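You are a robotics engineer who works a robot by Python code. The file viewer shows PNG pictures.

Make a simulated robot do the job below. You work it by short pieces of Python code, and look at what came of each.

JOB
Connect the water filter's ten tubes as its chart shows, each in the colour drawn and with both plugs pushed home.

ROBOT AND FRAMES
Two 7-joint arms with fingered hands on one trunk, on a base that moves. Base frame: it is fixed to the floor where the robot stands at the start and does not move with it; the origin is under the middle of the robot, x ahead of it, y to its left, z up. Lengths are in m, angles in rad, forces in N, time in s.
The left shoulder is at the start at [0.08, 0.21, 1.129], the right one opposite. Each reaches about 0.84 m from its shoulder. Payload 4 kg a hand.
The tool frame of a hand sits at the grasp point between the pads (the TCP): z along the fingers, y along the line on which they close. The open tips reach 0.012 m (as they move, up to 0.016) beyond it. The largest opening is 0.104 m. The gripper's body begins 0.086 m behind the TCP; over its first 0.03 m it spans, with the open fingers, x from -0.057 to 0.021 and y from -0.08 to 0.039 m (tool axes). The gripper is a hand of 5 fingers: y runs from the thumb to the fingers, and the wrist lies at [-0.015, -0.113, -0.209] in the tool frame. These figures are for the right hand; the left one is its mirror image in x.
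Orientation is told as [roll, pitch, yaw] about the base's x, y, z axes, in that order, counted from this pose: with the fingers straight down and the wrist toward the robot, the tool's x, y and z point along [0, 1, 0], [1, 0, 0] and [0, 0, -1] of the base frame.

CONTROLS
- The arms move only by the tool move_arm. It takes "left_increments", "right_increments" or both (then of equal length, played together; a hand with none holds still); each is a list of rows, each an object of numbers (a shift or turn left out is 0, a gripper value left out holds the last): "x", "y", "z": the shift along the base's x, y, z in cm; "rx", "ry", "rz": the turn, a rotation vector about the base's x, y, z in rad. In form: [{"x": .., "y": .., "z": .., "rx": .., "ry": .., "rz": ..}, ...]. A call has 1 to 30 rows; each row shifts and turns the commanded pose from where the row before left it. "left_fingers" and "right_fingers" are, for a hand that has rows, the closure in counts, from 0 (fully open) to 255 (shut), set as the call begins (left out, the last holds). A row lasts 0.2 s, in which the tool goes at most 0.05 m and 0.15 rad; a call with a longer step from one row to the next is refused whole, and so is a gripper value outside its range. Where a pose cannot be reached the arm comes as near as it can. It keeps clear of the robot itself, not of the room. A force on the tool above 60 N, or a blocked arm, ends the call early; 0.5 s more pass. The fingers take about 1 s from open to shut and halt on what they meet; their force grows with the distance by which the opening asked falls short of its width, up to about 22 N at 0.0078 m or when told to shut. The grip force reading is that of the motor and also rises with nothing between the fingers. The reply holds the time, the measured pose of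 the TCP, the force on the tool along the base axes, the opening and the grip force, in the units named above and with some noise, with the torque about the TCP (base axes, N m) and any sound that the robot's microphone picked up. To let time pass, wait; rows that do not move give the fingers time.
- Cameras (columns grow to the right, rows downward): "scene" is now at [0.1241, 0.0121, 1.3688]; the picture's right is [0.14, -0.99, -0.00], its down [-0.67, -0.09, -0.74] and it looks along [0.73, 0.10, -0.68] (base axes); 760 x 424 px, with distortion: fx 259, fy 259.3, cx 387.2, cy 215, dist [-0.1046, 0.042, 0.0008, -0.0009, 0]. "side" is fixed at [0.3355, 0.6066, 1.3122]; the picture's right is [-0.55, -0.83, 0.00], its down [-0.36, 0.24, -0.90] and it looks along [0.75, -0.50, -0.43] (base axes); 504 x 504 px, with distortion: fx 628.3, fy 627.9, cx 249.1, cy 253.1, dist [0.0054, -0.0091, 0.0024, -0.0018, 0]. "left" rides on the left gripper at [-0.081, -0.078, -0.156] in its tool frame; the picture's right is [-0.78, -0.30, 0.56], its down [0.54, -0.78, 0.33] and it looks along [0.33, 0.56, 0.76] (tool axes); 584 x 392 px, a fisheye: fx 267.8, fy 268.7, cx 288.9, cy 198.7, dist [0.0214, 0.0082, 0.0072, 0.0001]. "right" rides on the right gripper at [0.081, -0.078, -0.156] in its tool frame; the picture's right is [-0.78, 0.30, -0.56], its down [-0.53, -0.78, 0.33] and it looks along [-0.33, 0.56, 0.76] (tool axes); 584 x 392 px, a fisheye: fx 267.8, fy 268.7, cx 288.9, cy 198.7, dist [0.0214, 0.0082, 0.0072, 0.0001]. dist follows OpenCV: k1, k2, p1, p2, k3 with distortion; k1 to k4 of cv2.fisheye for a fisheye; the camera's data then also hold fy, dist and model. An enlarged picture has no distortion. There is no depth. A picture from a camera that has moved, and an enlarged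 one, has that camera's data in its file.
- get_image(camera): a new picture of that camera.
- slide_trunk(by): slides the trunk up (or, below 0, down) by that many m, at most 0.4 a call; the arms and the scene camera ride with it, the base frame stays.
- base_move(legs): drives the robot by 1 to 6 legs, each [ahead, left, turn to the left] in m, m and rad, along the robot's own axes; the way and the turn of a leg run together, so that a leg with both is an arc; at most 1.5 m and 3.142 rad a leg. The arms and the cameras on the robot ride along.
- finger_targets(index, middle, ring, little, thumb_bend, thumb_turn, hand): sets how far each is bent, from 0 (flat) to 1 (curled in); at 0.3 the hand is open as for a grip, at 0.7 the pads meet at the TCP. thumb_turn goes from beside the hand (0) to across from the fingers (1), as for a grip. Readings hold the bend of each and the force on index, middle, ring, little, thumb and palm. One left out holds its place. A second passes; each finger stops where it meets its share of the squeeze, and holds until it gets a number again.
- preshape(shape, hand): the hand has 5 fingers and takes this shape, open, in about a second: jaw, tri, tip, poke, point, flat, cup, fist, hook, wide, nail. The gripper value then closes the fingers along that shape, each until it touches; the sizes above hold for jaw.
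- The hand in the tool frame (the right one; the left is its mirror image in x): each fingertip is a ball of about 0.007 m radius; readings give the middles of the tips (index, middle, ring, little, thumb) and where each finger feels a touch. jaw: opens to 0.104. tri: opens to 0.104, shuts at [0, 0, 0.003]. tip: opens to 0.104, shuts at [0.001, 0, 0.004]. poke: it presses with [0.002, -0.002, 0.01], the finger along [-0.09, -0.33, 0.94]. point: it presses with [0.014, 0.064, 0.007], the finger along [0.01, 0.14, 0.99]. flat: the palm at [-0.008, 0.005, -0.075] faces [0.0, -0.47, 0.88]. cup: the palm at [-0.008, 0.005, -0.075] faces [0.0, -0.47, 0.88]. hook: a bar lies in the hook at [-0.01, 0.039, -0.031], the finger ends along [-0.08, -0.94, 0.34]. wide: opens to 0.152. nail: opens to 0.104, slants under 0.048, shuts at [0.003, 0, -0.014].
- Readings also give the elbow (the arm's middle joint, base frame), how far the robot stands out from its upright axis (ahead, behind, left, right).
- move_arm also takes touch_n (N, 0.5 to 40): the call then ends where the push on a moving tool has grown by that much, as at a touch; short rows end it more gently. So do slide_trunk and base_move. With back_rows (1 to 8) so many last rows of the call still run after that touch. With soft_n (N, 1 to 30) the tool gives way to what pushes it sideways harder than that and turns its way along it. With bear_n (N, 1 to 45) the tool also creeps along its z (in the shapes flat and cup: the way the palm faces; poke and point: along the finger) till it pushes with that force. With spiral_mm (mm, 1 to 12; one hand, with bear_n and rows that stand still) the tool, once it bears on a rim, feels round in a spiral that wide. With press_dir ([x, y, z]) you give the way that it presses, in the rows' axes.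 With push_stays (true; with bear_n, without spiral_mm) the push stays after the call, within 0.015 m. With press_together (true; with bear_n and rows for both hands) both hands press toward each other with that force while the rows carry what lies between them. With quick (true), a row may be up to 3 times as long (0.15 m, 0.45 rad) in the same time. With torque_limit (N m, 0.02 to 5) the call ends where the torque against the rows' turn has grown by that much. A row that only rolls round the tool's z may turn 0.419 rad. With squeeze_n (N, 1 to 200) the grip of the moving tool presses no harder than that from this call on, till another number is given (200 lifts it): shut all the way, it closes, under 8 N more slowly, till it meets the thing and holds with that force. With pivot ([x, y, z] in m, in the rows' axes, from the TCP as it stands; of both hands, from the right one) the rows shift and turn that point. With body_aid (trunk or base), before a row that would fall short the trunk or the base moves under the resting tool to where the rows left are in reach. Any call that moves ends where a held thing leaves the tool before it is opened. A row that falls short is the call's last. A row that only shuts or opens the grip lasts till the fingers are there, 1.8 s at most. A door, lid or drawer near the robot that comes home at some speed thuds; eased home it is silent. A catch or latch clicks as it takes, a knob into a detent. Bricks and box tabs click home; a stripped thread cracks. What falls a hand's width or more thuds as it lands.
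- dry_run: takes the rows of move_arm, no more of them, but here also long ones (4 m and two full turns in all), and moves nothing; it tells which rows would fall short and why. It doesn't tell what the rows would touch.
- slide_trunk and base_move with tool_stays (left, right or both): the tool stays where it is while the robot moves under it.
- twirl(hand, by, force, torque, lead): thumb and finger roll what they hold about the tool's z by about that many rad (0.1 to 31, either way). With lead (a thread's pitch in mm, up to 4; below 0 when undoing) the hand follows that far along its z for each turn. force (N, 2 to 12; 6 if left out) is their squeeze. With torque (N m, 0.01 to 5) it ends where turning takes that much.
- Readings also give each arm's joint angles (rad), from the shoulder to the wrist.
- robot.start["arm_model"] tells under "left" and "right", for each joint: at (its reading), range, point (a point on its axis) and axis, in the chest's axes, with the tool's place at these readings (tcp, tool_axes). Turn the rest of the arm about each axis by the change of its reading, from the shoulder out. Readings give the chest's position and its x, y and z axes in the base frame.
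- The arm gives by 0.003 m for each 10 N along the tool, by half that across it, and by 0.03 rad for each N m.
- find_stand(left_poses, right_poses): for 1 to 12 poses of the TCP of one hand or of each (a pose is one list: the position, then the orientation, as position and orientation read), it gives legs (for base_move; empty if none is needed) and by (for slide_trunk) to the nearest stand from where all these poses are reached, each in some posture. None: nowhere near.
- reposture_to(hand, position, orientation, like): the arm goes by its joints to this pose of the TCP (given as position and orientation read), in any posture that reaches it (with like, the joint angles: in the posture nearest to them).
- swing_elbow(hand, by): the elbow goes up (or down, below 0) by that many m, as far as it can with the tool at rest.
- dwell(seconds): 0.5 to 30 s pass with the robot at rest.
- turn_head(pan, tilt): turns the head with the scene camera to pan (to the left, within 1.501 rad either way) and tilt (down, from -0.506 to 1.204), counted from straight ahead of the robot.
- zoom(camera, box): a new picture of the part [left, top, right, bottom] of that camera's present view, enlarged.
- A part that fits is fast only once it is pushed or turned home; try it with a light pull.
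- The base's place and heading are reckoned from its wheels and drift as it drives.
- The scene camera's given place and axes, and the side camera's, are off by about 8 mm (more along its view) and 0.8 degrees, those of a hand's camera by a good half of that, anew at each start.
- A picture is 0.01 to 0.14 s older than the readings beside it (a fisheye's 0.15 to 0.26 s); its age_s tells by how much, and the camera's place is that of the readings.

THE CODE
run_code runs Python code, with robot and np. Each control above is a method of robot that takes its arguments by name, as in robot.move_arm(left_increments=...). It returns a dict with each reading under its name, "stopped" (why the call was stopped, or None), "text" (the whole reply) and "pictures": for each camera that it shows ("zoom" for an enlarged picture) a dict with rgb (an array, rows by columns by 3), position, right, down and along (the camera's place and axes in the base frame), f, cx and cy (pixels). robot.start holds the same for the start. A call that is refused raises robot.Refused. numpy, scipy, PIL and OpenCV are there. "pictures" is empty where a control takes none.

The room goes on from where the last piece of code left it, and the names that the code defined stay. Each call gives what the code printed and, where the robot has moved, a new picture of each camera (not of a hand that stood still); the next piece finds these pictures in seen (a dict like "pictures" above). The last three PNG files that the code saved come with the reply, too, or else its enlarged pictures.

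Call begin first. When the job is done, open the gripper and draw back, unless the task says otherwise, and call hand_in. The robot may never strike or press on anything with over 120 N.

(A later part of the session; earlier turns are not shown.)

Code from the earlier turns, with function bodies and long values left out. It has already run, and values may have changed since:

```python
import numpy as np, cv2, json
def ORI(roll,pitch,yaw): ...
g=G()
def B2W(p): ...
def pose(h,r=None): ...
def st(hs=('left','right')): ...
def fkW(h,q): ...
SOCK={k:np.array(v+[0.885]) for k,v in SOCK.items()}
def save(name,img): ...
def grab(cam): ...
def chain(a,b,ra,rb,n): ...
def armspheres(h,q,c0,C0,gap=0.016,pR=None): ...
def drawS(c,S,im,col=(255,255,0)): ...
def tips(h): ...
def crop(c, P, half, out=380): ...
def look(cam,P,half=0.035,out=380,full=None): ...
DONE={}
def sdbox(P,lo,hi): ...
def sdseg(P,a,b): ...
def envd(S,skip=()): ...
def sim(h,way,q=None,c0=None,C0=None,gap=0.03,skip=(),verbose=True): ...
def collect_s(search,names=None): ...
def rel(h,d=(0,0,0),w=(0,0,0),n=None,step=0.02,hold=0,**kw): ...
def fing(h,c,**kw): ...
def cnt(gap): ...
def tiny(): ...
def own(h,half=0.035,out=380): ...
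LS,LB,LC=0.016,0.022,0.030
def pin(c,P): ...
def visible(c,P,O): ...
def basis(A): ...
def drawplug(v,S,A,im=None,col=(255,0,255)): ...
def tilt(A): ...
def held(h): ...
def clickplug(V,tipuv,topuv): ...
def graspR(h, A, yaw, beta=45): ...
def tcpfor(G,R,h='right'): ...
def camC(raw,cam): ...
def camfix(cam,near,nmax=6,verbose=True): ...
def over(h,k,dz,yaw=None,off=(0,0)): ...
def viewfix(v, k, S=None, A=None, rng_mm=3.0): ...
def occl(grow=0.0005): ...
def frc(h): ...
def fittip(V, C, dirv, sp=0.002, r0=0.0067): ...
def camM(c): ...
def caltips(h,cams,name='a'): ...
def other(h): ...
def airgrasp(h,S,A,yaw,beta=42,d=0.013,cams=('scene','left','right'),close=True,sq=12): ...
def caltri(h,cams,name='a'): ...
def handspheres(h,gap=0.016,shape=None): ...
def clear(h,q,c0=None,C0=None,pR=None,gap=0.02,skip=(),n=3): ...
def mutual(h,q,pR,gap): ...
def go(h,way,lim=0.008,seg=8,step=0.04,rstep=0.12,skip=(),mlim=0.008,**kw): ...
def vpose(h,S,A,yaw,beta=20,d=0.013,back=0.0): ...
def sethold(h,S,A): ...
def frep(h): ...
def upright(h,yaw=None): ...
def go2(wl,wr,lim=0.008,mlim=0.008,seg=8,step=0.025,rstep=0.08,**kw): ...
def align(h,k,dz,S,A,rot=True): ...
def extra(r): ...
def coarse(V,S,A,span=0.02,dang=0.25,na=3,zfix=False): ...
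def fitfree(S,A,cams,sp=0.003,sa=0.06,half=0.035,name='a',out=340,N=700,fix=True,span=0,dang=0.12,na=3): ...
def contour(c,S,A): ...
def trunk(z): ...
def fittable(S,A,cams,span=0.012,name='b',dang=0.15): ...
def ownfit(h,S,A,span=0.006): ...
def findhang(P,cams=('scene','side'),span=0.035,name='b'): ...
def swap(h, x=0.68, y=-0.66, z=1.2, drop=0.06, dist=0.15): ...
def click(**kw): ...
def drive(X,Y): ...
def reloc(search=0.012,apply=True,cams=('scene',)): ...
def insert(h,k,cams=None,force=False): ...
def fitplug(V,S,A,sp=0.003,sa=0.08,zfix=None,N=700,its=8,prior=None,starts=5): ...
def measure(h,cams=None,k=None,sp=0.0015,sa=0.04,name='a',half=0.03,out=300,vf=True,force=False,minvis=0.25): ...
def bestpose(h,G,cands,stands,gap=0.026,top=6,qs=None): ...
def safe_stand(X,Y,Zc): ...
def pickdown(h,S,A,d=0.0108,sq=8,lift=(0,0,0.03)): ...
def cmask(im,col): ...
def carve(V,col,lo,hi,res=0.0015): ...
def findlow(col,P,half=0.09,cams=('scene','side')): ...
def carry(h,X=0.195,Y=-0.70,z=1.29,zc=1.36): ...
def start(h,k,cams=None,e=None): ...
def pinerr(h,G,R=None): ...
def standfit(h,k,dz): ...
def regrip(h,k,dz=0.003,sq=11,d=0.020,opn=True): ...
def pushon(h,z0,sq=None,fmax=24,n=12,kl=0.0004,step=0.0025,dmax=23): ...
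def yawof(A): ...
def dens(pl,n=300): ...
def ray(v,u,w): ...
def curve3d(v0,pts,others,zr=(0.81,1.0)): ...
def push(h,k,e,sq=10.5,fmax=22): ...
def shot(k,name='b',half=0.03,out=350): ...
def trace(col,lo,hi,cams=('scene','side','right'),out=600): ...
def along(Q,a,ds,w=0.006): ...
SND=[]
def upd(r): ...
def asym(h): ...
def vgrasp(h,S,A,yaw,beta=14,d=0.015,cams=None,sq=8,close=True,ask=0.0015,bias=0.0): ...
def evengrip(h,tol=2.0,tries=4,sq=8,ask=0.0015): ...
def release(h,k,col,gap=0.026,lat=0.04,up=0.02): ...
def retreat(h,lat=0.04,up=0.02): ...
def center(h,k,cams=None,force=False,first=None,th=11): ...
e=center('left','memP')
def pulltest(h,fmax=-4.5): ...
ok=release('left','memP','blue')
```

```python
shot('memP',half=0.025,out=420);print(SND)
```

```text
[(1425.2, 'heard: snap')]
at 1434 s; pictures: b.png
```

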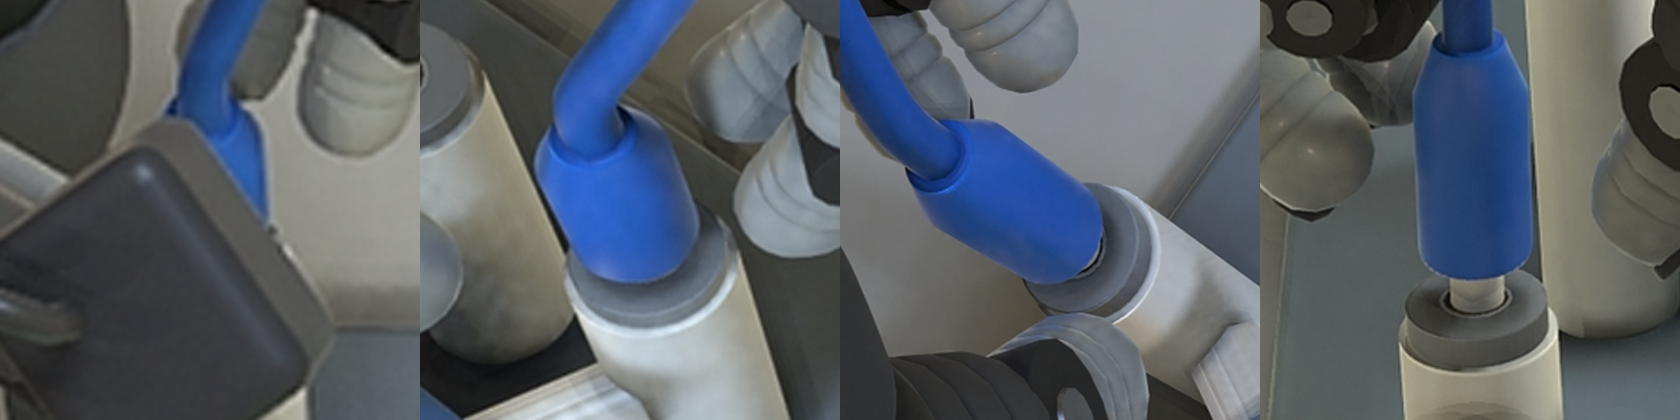

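```python
def seat(k,cam='side',half=0.014,out=420): return look(cam,SOCK[k]+[0,0,0.004],half,out)['rgb']
ims=[seat('memP')]
ok=regrip('left','memP',dz=0.006,sq=12.5,d=0.021,opn=False);ims.append(seat('memP'))
h='left';log=[]
if ok:
    for i in range(6):
        F=frc(h);l=np.clip(F[:2]*0.0004,-0.001,0.001)*(np.linalg.norm(F[:2])>0.8)
        r=rel(h,[l[0],l[1],-0.002],n=1,hold=2);F=frc(h);log.append('%.1f:%.1f'%(pose(h)[0][2]*1000-900,F[2]))
        if F[2]>17.5 or r[h+'_finger forces'][4]<3: break
    print(log);ims.append(seat('memP'));frep(h)
save('b',np.hstack(ims))
```

```text
G-pinch in tool mm [ 1.9  4.  -8.3]
  G-pinch in tool mm [-0.2 -1.1  0.4]
  gap 0.0044 grip 8.4 [7.4, 4.8, 6.6] [[-0.009, 0.0119, 0.0043], [0.009, 0.0011, 0.0003], [0.0005, -0.0085, 0.0022]] [0.65, 0.72, 0.99, 1.0, 0.68, 1.0]
   [-0.   0.1  0.1]
  push 10.0:4.2(-0,1) 10.6:7.7(-0,1) 11.8:10.1(-0,1) 13.3:12.6(-1,1) 16.4:13.4(-2,2) 23.6:3.8(1,1) NO SNAP [1.2 1.  3.8]
  gap 0.0007 grip 12.8 [7.2, 0.1, 8.6] [[-0.0097, 0.0071, 0.0036], [0.0088, -0.0017, 0.0008], [-0.0023, -0.0079, 0.0019]] [0.7, 0.73, 1.0, 1.0, 0.69, 1.0]
at 1443 s; pictures: scene, left, side, a.png, b.png
```

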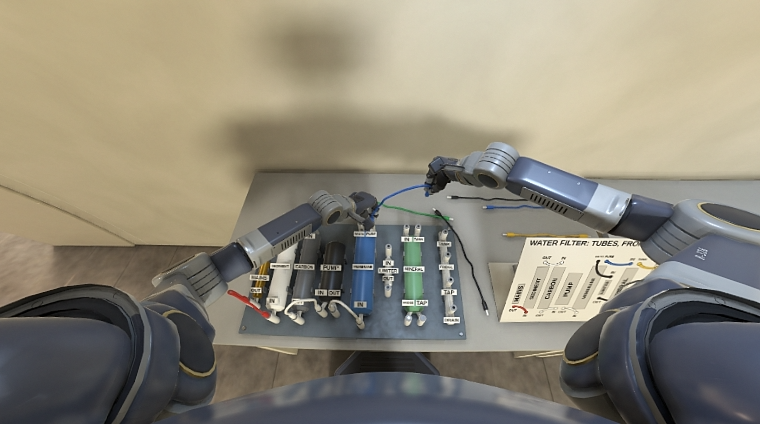

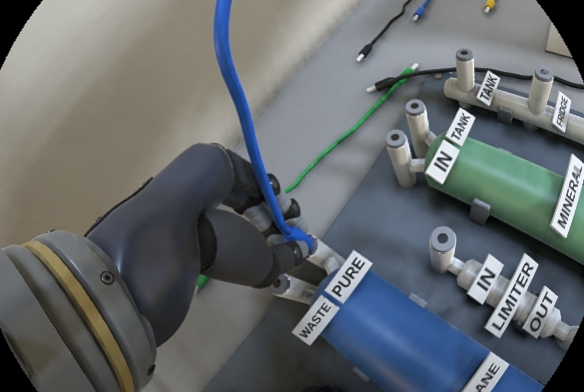

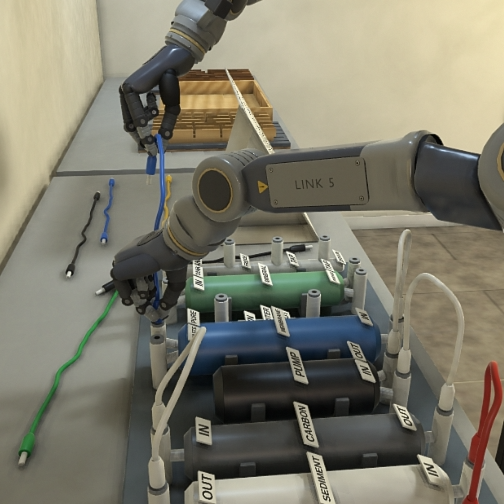

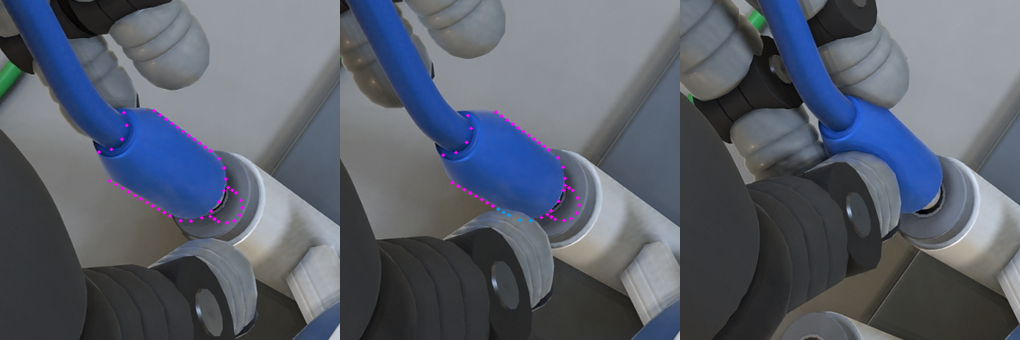

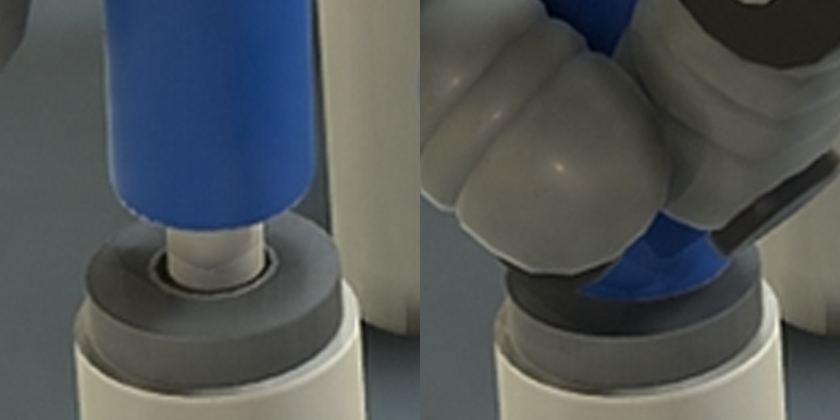

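```python
def regrip(h,k,dz=0.003,sq=11,d=0.020,opn=True,dopush=True):
    if opn:
        if frc(h)[2]>4: rel(h,[0,0,0.0005*frc(h)[2]],n=2,hold=1)
        fing(h,cnt(0.022))
    S=SOCK[k]+[0,0,dz];A=np.array([0,0,-1.]);ims=[];sg=1 if h=='right' else -1
    for it in range(4):
        full=camfix(h,S,nmax=4,verbose=False);g.fulls={h:full};v=look(h,S-A*0.008,0.03,340,full=full);ims.append(drawplug(v,S,A))
        e=pinerr(h,S-A*d)
        if np.linalg.norm(e[:2])>0.009 or abs(e[2])>0.025: print('far');save('a',np.hstack(ims));return False
        if np.linalg.norm(e)>0.001: rel(h,e,n=3,hold=2)
        if np.linalg.norm(e)<0.002: break
    for i in range(4):
        fing(h,255,squeeze_n=sq);upd(robot.dwell(seconds=0.6));frep(h);t=np.array(g.r[h+'_fingertips']);a=(t[0,1]-t[1,1])*1000
        if abs(a)<3.2 or i==3: break
        fing(h,cnt(0.022));rel(h,pose(h)[1][:,0]*sg*np.clip(a*0.00035,-0.003,0.003),n=1,hold=2)
    print('  ',frc(h).round(1));ims.append(own(h,0.03,340)['rgb']);save('a',np.hstack(ims[-3:]))
    if abs(a)>=3.2: print('uneven');return False
    z0=pose(h)[0][2]+LS-dz
    return pushon(h,z0) if dopush else True
def pushmore(h,fmax=17.5,n=6):
    log=[]
    for i in range(n):
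        F=frc(h);l=np.clip(F[:2]*0.0004,-0.001,0.001)*(np.linalg.norm(F[:2])>0.8)
        r=rel(h,[l[0],l[1],-0.002],n=1,hold=2);F=frc(h);log.append('%.1f:%.1f'%(pose(h)[0][2]*1000-900,F[2]))
        if F[2]>fmax or r[h+'_finger forces'][4]<3: break
    print('  more',' '.join(log));frep(h)
ims=[]
ok=regrip('left','memP',dz=0.002,sq=12,d=0.020);ims.append(seat('memP'))
if ok: pushmore('left');ims.append(seat('memP'))
save('b',np.hstack(ims))
```

```text
G-pinch in tool mm [ -2.5   3.  -10.1]
  G-pinch in tool mm [-1.2  0.2  0.9]
  gap 0.0057 grip 10.8 [4.5, 4.4, 8.3] [[-0.0093, 0.0076, 0.0037], [0.0082, 0.0078, 0.0033], [0.0001, -0.0118, 0.003]] [0.69, 0.7, 1.0, 1.0, 0.66, 1.0]
   [-0.1  0.5  0.5]
  push 14.3:2.4(0,0) 14.9:5.9(-1,1) 17.0:9.5(-0,1) 17.5:12.4(-2,1) 18.7:14.6(-2,1) 19.7:16.7(-1,1) 19.8:16.9(-1,1) 22.5:18.1(0,1) 27.1:17.8(-1,1) NO SNAP [-0.6  1.2 17.8]
  gap 0.0043 grip 11.6 [13.4, 11.7, 12.1] [[-0.0106, 0.0077, 0.0039], [0.0094, 0.005, 0.0017], [0.0009, -0.0092, 0.002]] [0.68, 0.71, 1.0, 1.0, 0.67, 1.0]
at 1455 s; pictures: scene, left, side, a.png, b.png
```

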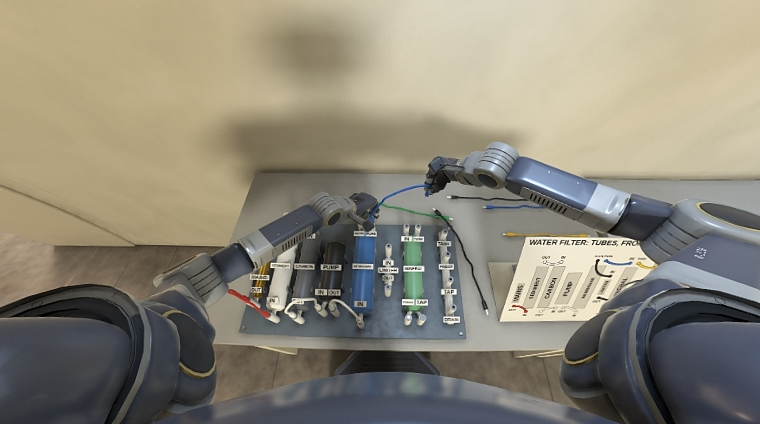

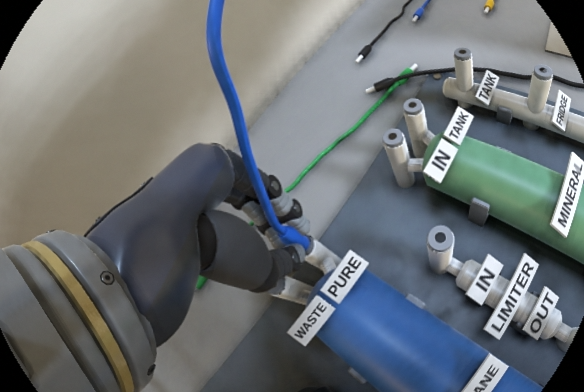

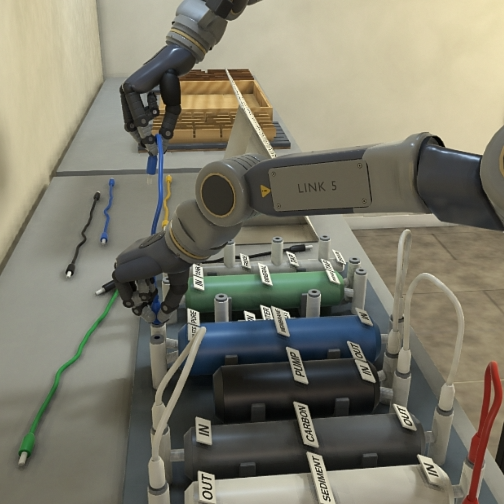

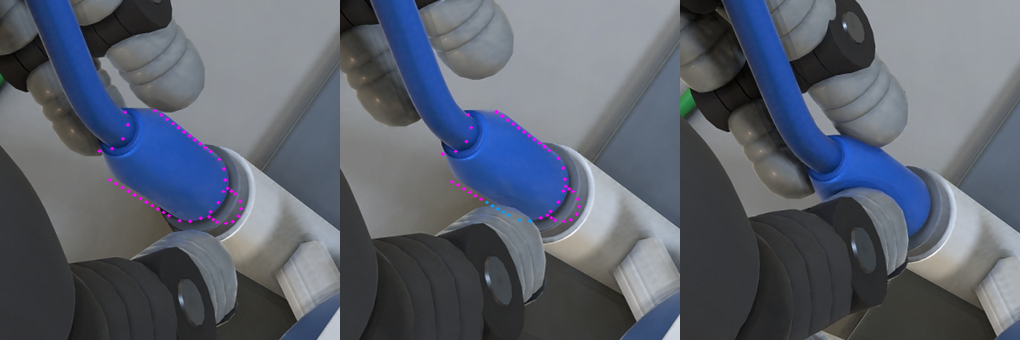

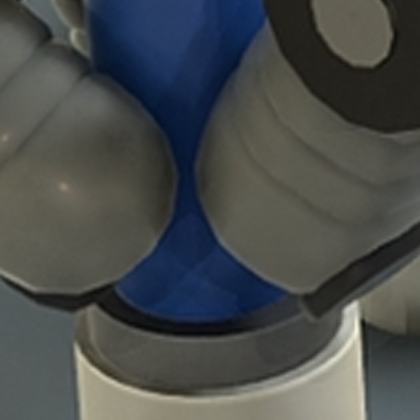

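```python
h='left'
rel(h,[0,0,0.008],n=2,hold=1);fing(h,cnt(0.03));rel(h,[0,0,0.004],n=2,hold=2);print(frc(h))
ks=['memP','carI','sedO','pumI','carO','pumO','memI']
ims=[seat(k,out=300) for k in ks]+[np.zeros((300,300,3),np.uint8)]
for im,k in zip(ims,ks): cv2.putText(im,k,(4,20),0,0.7,(255,0,0),2)
save('b',np.vstack([np.hstack(ims[:4]),np.hstack(ims[4:])]))
```

```text
[-0.1224 -0.0918 -0.19  ]
at 1459 s; pictures: scene, left, side, b.png
```

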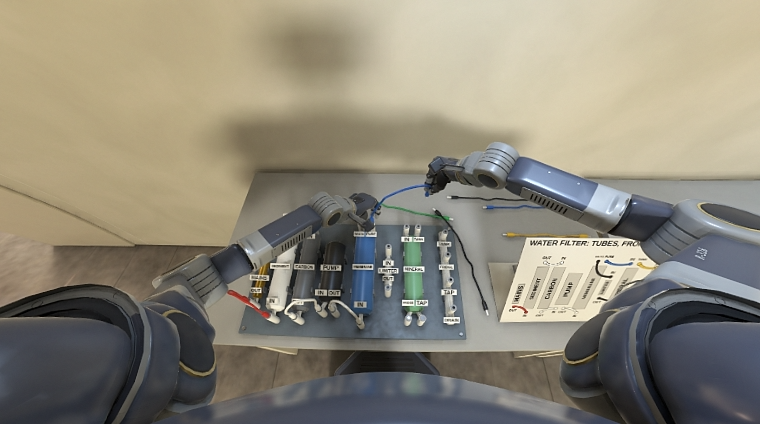

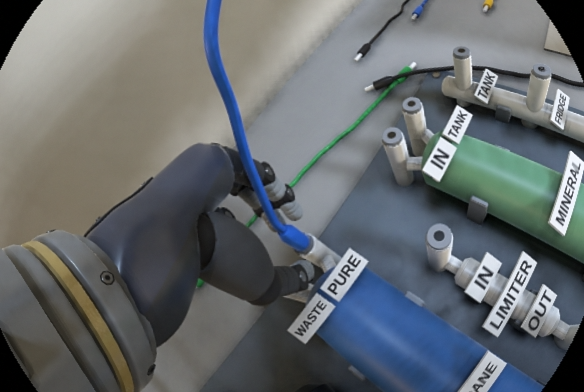

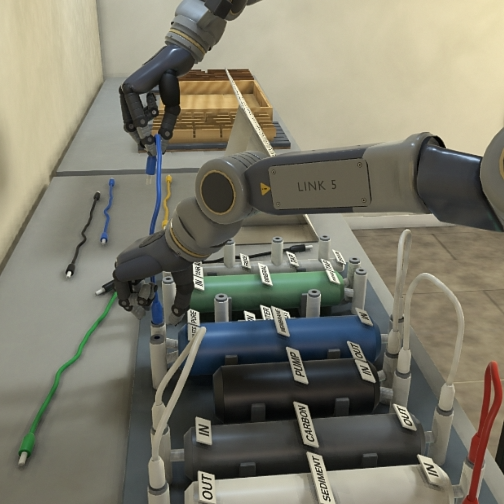

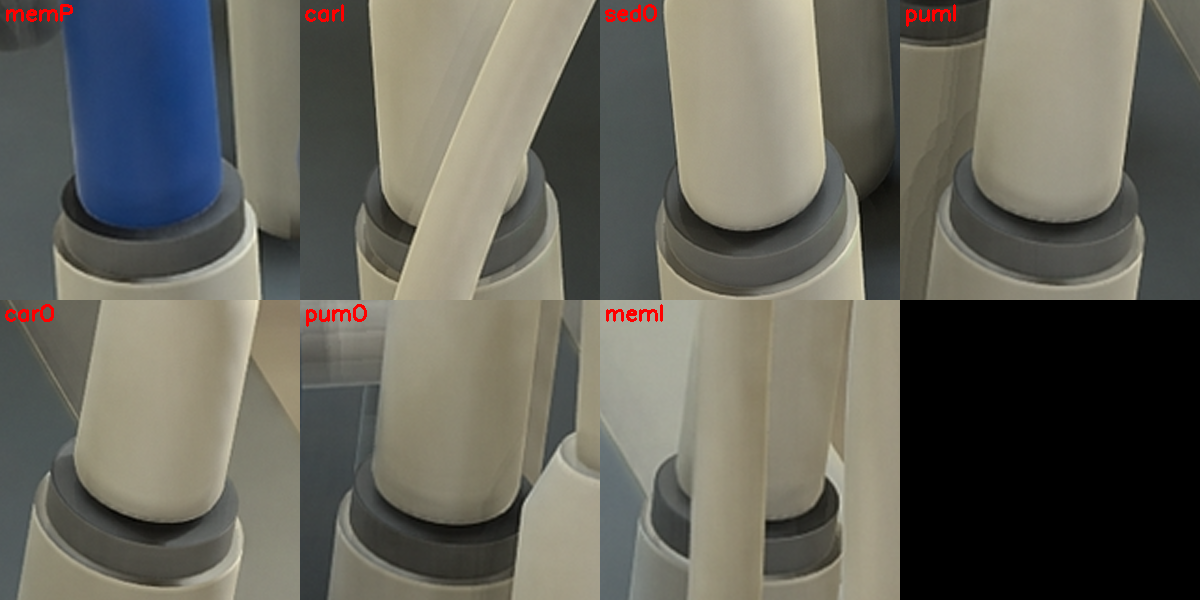

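```python
ok=regrip('left','memP',dz=0.0,sq=11,d=0.015,opn=False,dopush=False);ims=[seat('memP',out=300)];h='left'
if ok:
    for i in range(12):
        F=frc(h);l=np.clip(F[:2]*0.0003,-0.0006,0.0006)*(np.linalg.norm(F[:2])>0.8)
        r=rel(h,[l[0],l[1],0.0007],n=1,hold=3);F=frc(h);print(i,round(pose(h)[0][2]*1000-900,1),F.round(1))
        im=seat('memP',out=300);cv2.putText(im,'%.1f'%F[2],(4,20),0,0.7,(255,0,0),2);ims.append(im)
        if F[2]<-6.5 or (i>3 and F[2]>-1): break
    while len(ims)%5: ims.append(ims[0]*0)
    save('b',np.vstack([np.hstack(ims[i:i+5]) for i in range(0,len(ims),5)]))
```

```text
G-pinch in tool mm [-1.2  3.6 -3.4]
  G-pinch in tool mm [ 0.8 -0.4 -0.5]
  gap 0.007 grip 7.9 [3.4, 3.0, 6.1] [[-0.0089, 0.0097, 0.0045], [0.0085, 0.0083, 0.0029], [0.0003, -0.0111, 0.0032]] [0.69, 0.7, 1.0, 1.0, 0.66, 1.0]
   [-0.4  0.4 -0.5]
0 2.5 [-0.7  0.  -0.2]
1 3.1 [-0.7 -0.7 -3.1]
2 2.5 [-0.5 -1.  -5.2]
3 2.6 [ 0.7 -0.7 -6.1]
4 3.0 [-0.3  0.5 -7.6]
at 1468 s; pictures: scene, left, side, a.png, b.png
```

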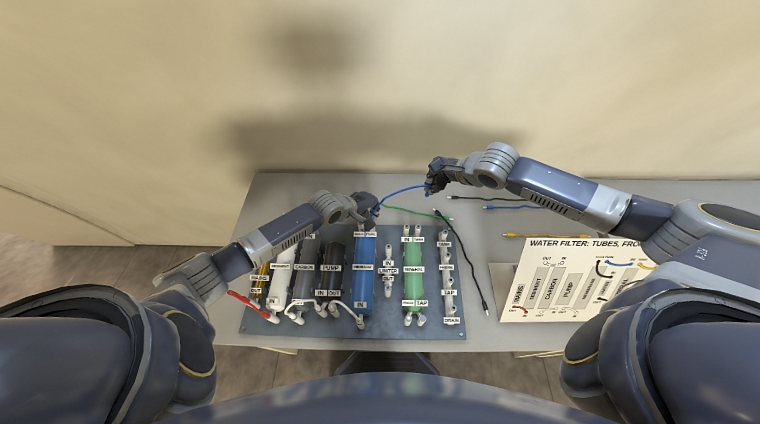

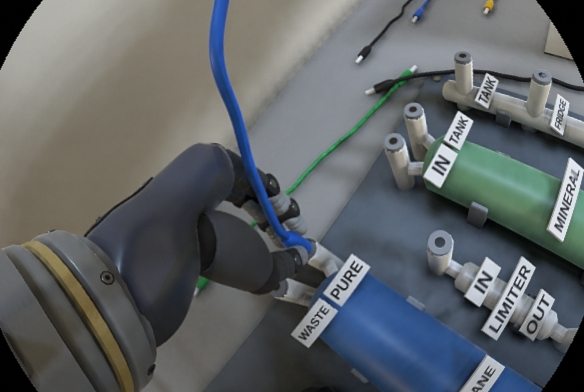

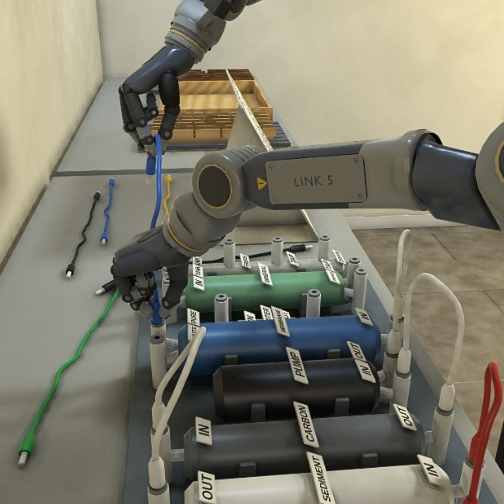

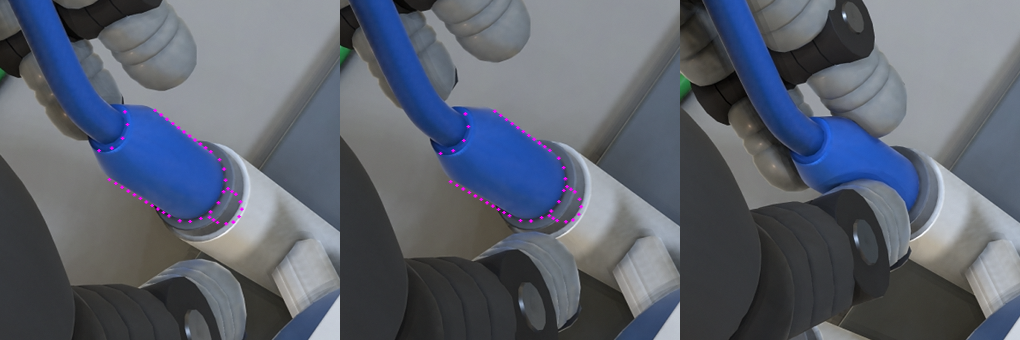

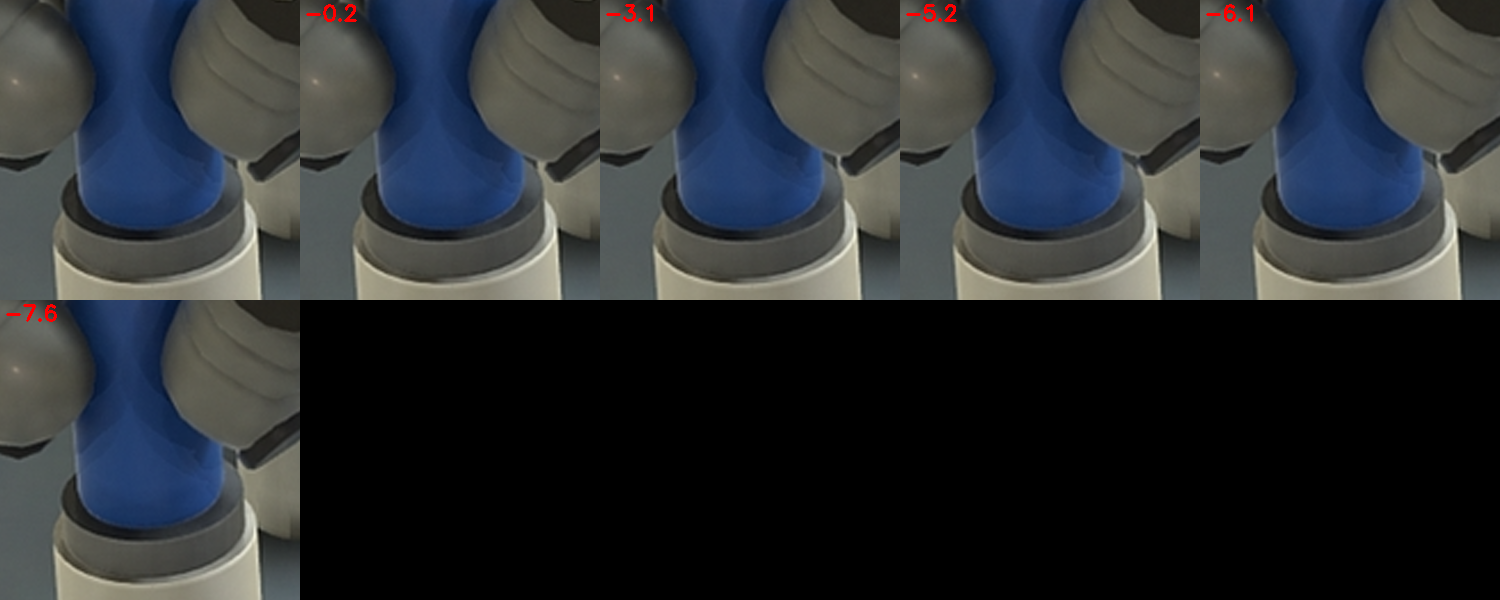

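```python
rel('left',[0,0,-0.005],n=2,hold=1);pushmore('left',fmax=13,n=5)
def letgo(h,k,col,lat=0.04,up=0.02,gap=0.026):
    if frc(h)[2]>4: rel(h,[0,0,0.0004*frc(h)[2]],n=2,hold=1)
    r=fing(h,cnt(gap));ims=[seat(k,c,out=300) for c in ('side','scene','left','right')];save('c',np.hstack(ims));DONE[k]=col
    if max(r[h+'_finger forces'])>1: print('still touching',r[h+'_finger forces']);return False
    return retreat(h,lat,up)
HOME={}
ok=letgo('left','memP','blue');HOME['memP']=1
if ok: ok=go2(([0.72,-0.62,1.02],ORI(-35,0,-10)),([0.73,-0.87,1.12],ORI(15,0,5)),step=0.02)
if ok:
    Q=trace('blue',[0.68,-0.90,0.93],[0.80,-0.68,1.20],cams=('scene','left'))
    pts=along(Q,SOCK['memP']+[0,0,0.03],np.arange(0.04,0.26,0.03))
```

```text
more 1.0:3.5 0.8:7.7 0.5:9.7 0.1:13.1
  gap 0.0076 grip 10.9 [7.4, 7.1, 11.9] [[-0.0082, 0.0091, 0.004], [0.0083, 0.0082, 0.003], [0.0, -0.011, 0.0021]] [0.69, 0.7, 1.0, 1.0, 0.66, 1.0]
0.04 [ 0.732 -0.733  0.95 ] [0.001 0.003 0.003] 35
0.07 [ 0.731 -0.749  0.975] [0.002 0.004 0.003] 63
0.1 [ 0.729 -0.765  1.   ] [0.002 0.003 0.004] 70
0.13000000000000003 [ 0.726 -0.779  1.027] [0.002 0.003 0.003] 52
0.16000000000000003 [ 0.725 -0.796  1.051] [0.003 0.003 0.003] 60
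0.19000000000000003 [ 0.724 -0.812  1.077] [0.002 0.003 0.003] 53
0.22000000000000006 [ 0.729 -0.838  1.097] [0.006 0.014 0.009] 155
0.25000000000000006 [ 0.724 -0.849  1.125] [0.003 0.005 0.004] 83
at 1483 s; pictures: scene, right, left, side, c.png, b.png
```

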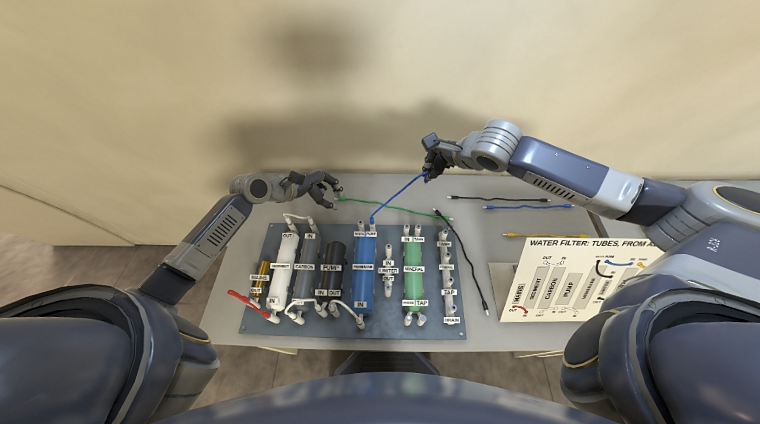

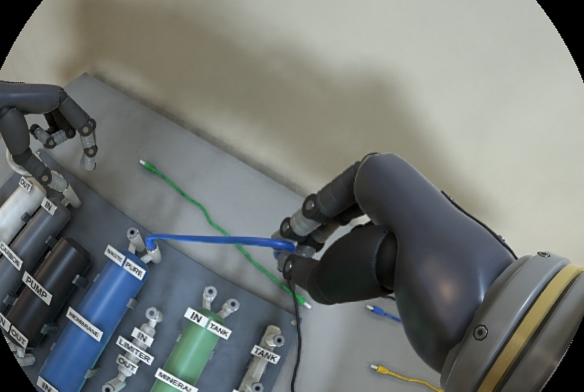

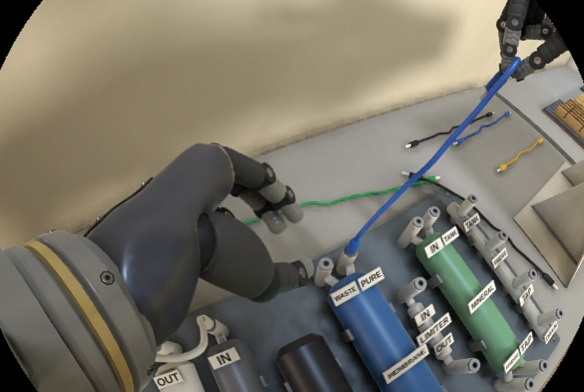

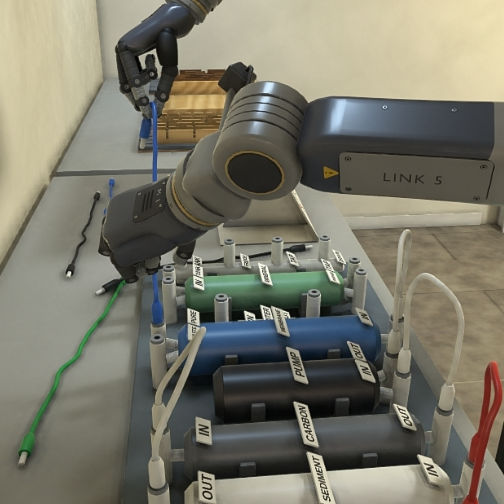

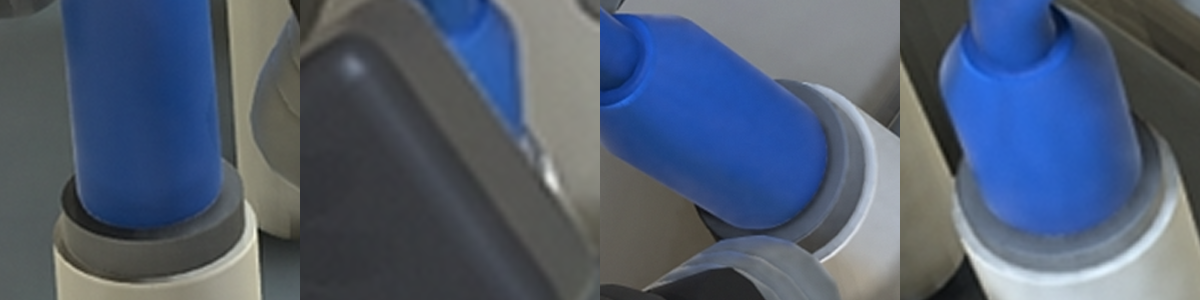

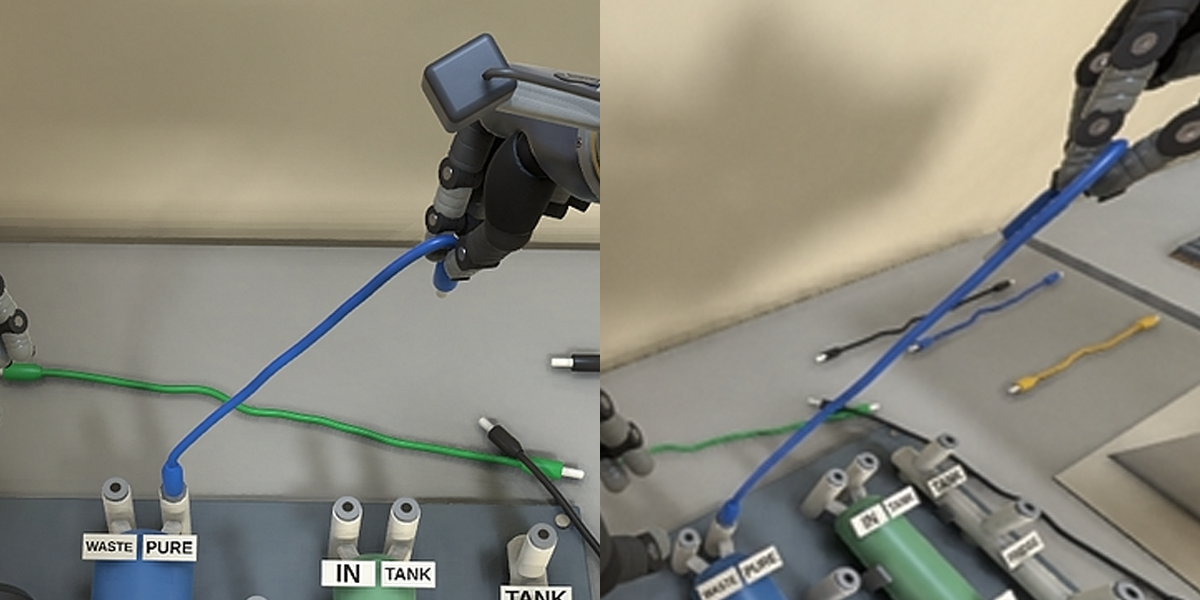

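```python
def elbow(h,zmin):
    z=B2W(g.r[h+'_elbow'])[2]
    if z<zmin-0.01:
        try: upd(robot.swing_elbow(hand=h,by=float(zmin-z)))
        except robot.Refused as ex: print('elbow refused',ex)
    print('  elbow',h,round(z,2),'->',B2W(g.r[h+'_elbow']).round(2))
elbow('left',1.22)
def ringat(h,C,R,sq=6):
    T=np.array(C)+R[:,2]*0.02
    if g.r[h+'_finger_gap']<0.03: fing(h,cnt(0.035))
    if not go(h,(T-R[:,2]*0.06,R),step=0.025): return False
    if not go(h,(T,R),step=0.01,touch_n=3,mlim=0.004): return False
    fing(h,255,squeeze_n=sq);frep(h);save('a',np.hstack([look(c,T,0.06,350)['rgb'] for c in ('scene','right','left','side')]));return True
ok=ringat('left',[0.7245,-0.802,1.060],ORI(-45,0,0));print(ok);st()
```

```text
elbow left 1.18 -> [ 0.37 -0.32  1.23]
  gap 0.0002 grip 5.6 [0.1, 0.1, 0.0] [[-0.0088, 0.0039, 0.0043], [0.0076, 0.0066, 0.0038], [-0.0002, -0.0049, 0.0026]] [0.69, 0.7, 0.95, 0.96, 0.7, 1.0]
True
L [ 0.7245 -0.8142  1.0472] [-44.7  -0.1   0.1] F [-0.5 -0.7 -0.8] gap 0.0002 grip 5.6 q [ 0.66  0.75 -1.52  1.58  0.58 -0.65  1.23] elb [ 0.43 -0.42  1.16]
R [ 0.7299 -0.8693  1.1181] [15.2 -0.1  5.3] F [ 0.4  0.6 -0.8] gap 0.0 grip 5.7 q [ 0.82  1.38 -1.64  1.78  0.94 -0.97  1.12] elb [ 0.47 -1.21  1.32]
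at 1493 s; pictures: scene, left, side, a.png
```

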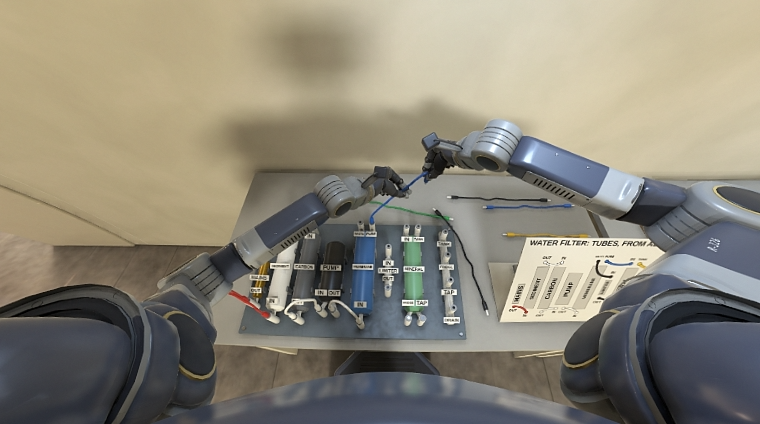

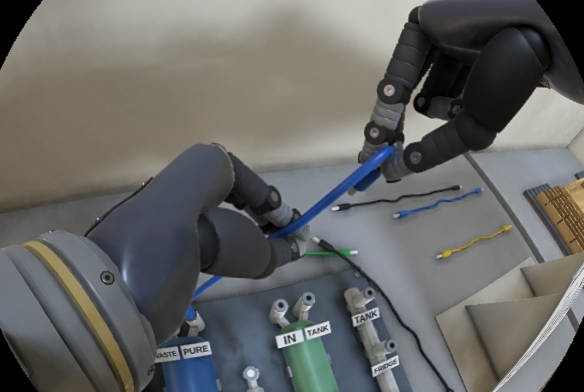

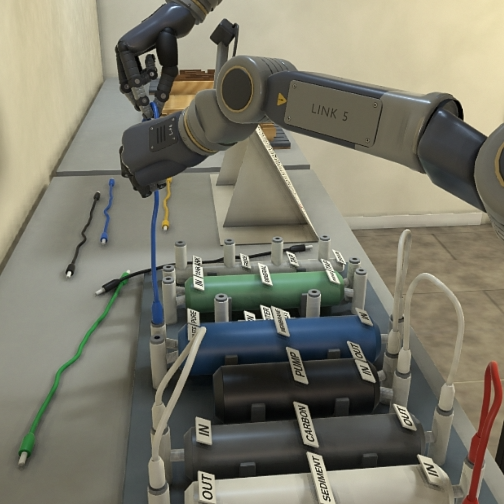

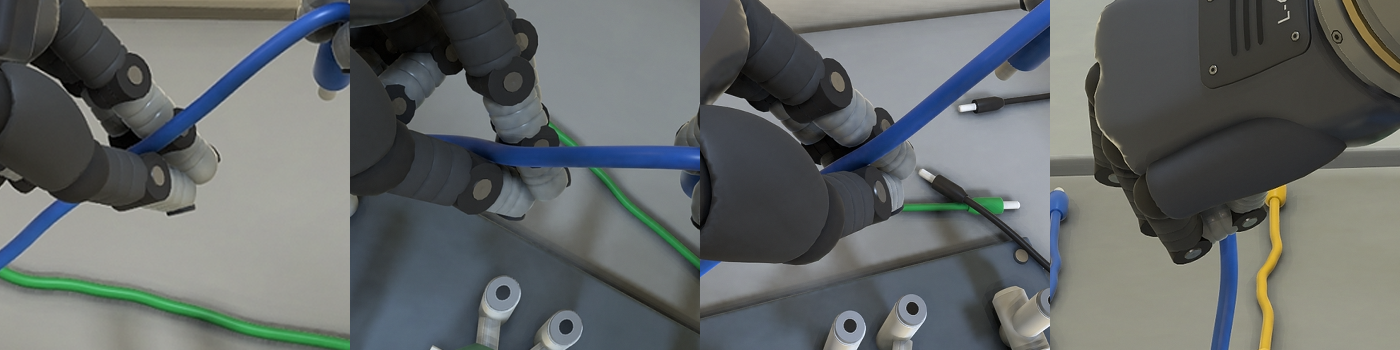

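```python
ok=go2(([0.727,-0.79,1.06],ORI(-45,0,0)),([0.73,-0.875,1.06],ORI(15,0,5)),step=0.015)
if ok:
    fing('right',cnt(0.036));r=rel('right',[0,-0.075,0.04],n=5,touch_n=3);print(r['stopped'])
    go('left',([0.729,-0.765,1.068],None),step=0.012,touch_n=3);upd(robot.dwell(seconds=3))
    S,A=findhang(findlow('blue',np.array([0.73,-0.85,0.99]),half=0.055,cams=('scene','right')),cams=['scene','right','side'],span=0.012);g.SA=(S,A)
```

```text
STOP stopped in row 1 (right hand): the force on the tool changed by as much as was asked; the commanded pose now lies on the row's line, as far along as the tool got
stopped in row 1 (right hand): the force on the tool changed by as much as was asked; the commanded pose now lies on the row's line, as far along as the tool got
STOP stopped in row 2 (left hand): the force on the tool changed by as much as was asked; the commanded pose now lies on the row's line, as far along as the tool got
plug body near [ 0.7628 -0.8737  1.0385] 40
free [ 0.7713 -0.8712  1.0305] moved [8.5 2.5 4. ] axis [-0.099  0.017 -0.995] [10.8, 7.7, 8.9] t 1501.3
at 1502 s; pictures: scene, right, left, side, b.png
```

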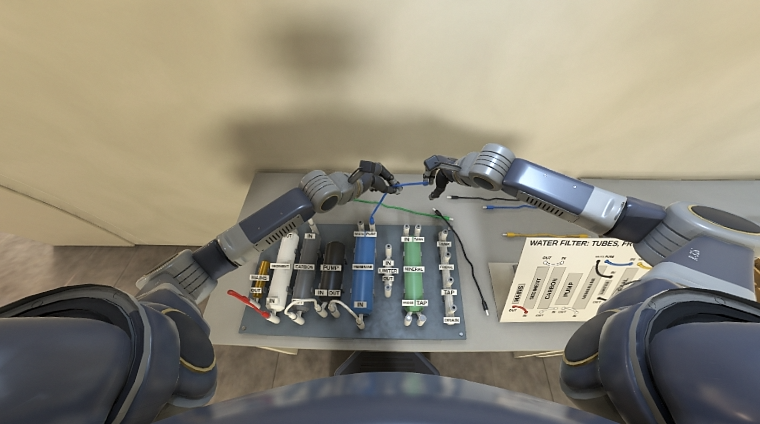

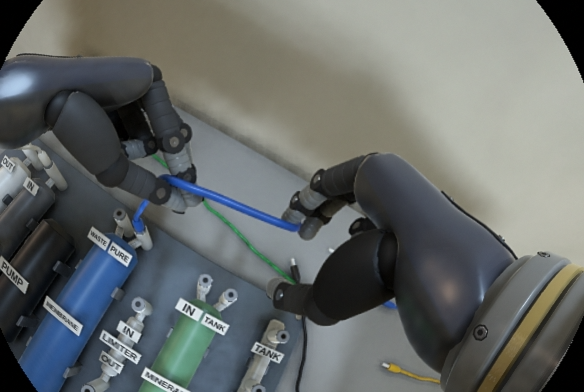

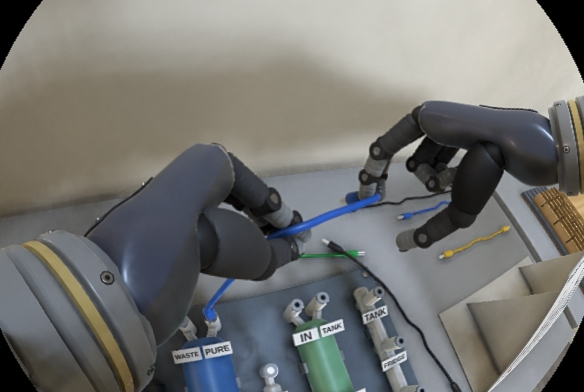

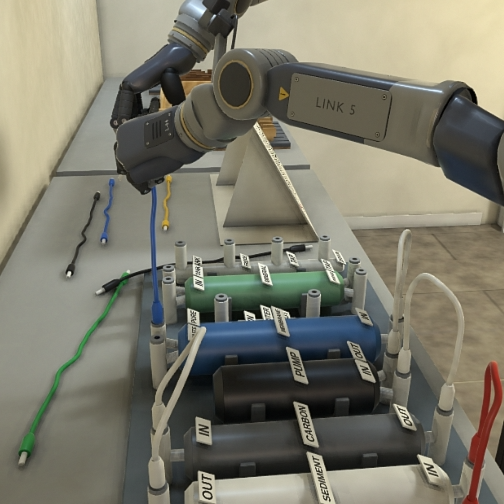

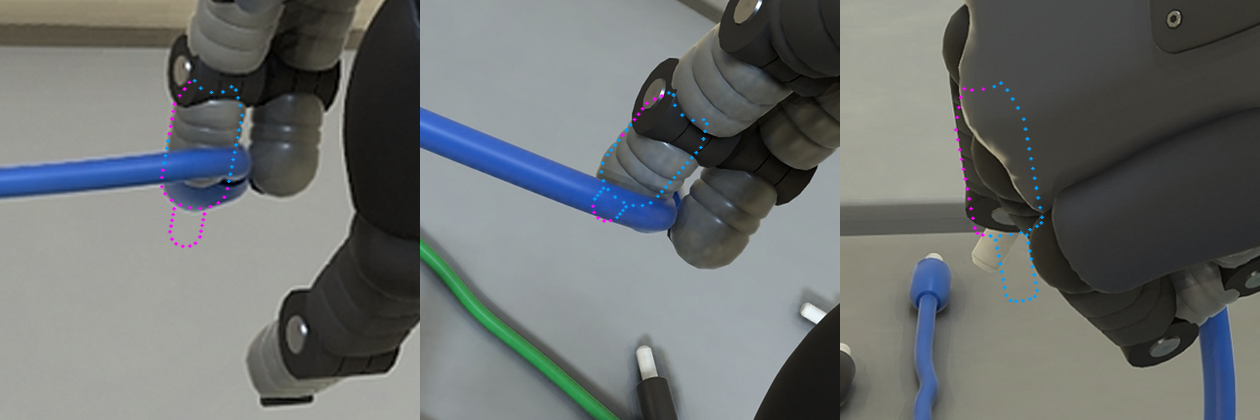

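```python
print(frc('right'),frc('left'))
rel('right',[0,0.02,-0.005],n=3);print(frc('right'),frc('left'))
r=upd(robot.finger_targets(hand='right',index=0.1));upd(robot.dwell(seconds=1.5));print(frc('right'))
T=pose('right')[0]
save('a',np.hstack([look(c,T,0.09,400)['rgb'] for c in ('scene','right','left','side')]));save('c',seat('memP'))
```

```text
[-0.3041  1.7944  0.15  ] [ 0.4135 -1.4206 -1.78  ]
[0.6276 0.0785 0.1   ] [-0.0432  0.0902 -1.9   ]
[0.0424 0.12   0.12  ]
at 1506 s; pictures: scene, right, side, a.png, c.png
```

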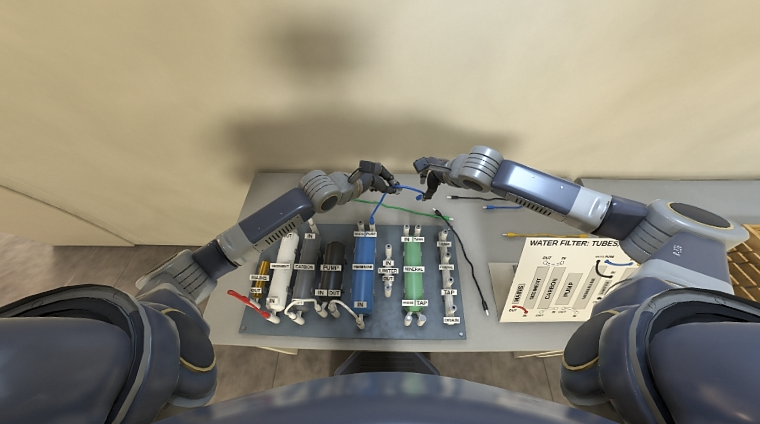

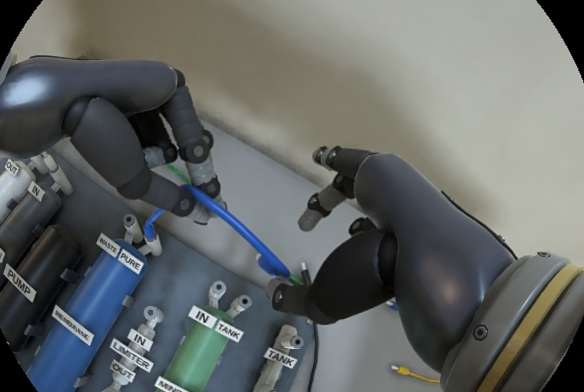

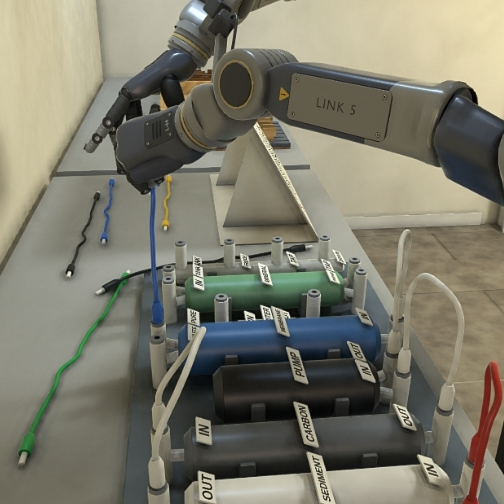

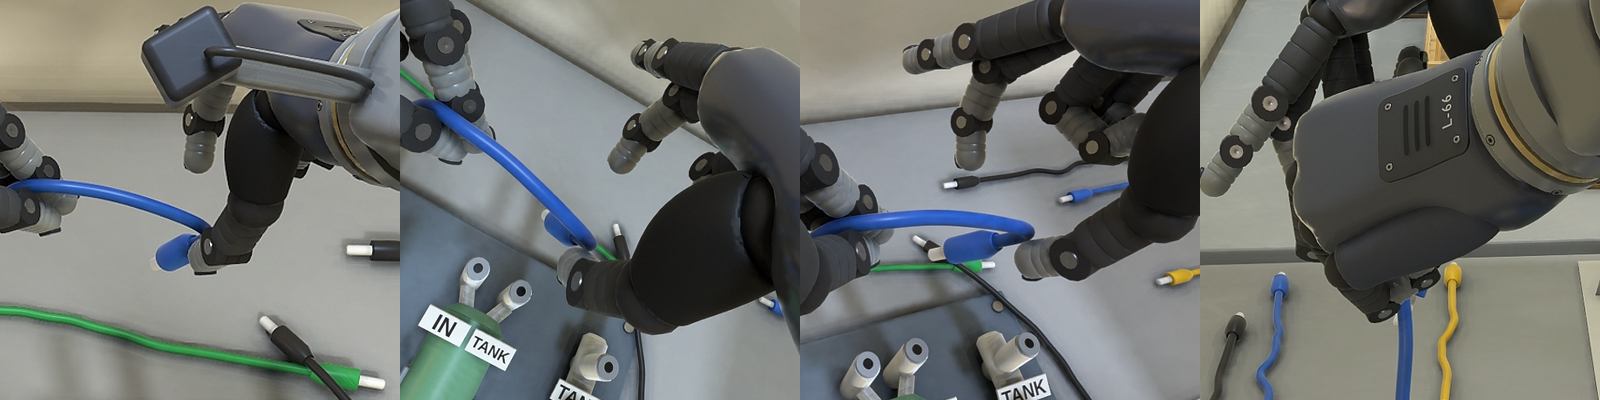

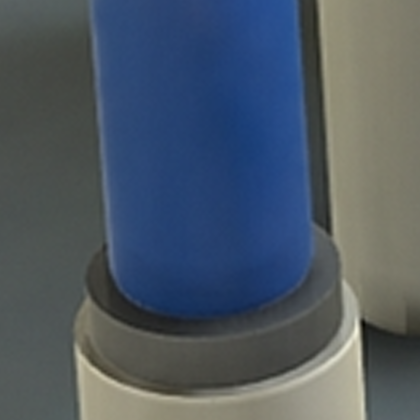

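```python
rel('left',[0,0,-0.004],n=1)
r=rel('right',[0,-0.08,0.02],n=5,touch_n=3);print(r['stopped'])
upd(robot.preshape(shape='tri',hand='right'));fing('right',cnt(0.034));upd(robot.dwell(seconds=2));print(frc('left'))
Pm=np.array([0.74,-0.85,1.02]);g.V=[look(c,Pm,0.07,450) for c in ('scene','right','left','side')]
save('a',np.hstack([v['rgb'] for v in g.V]))
```

```text
None
[-0.0447  0.0008 -0.36  ]
at 1516 s; pictures: scene, right, left, side, a.png
```

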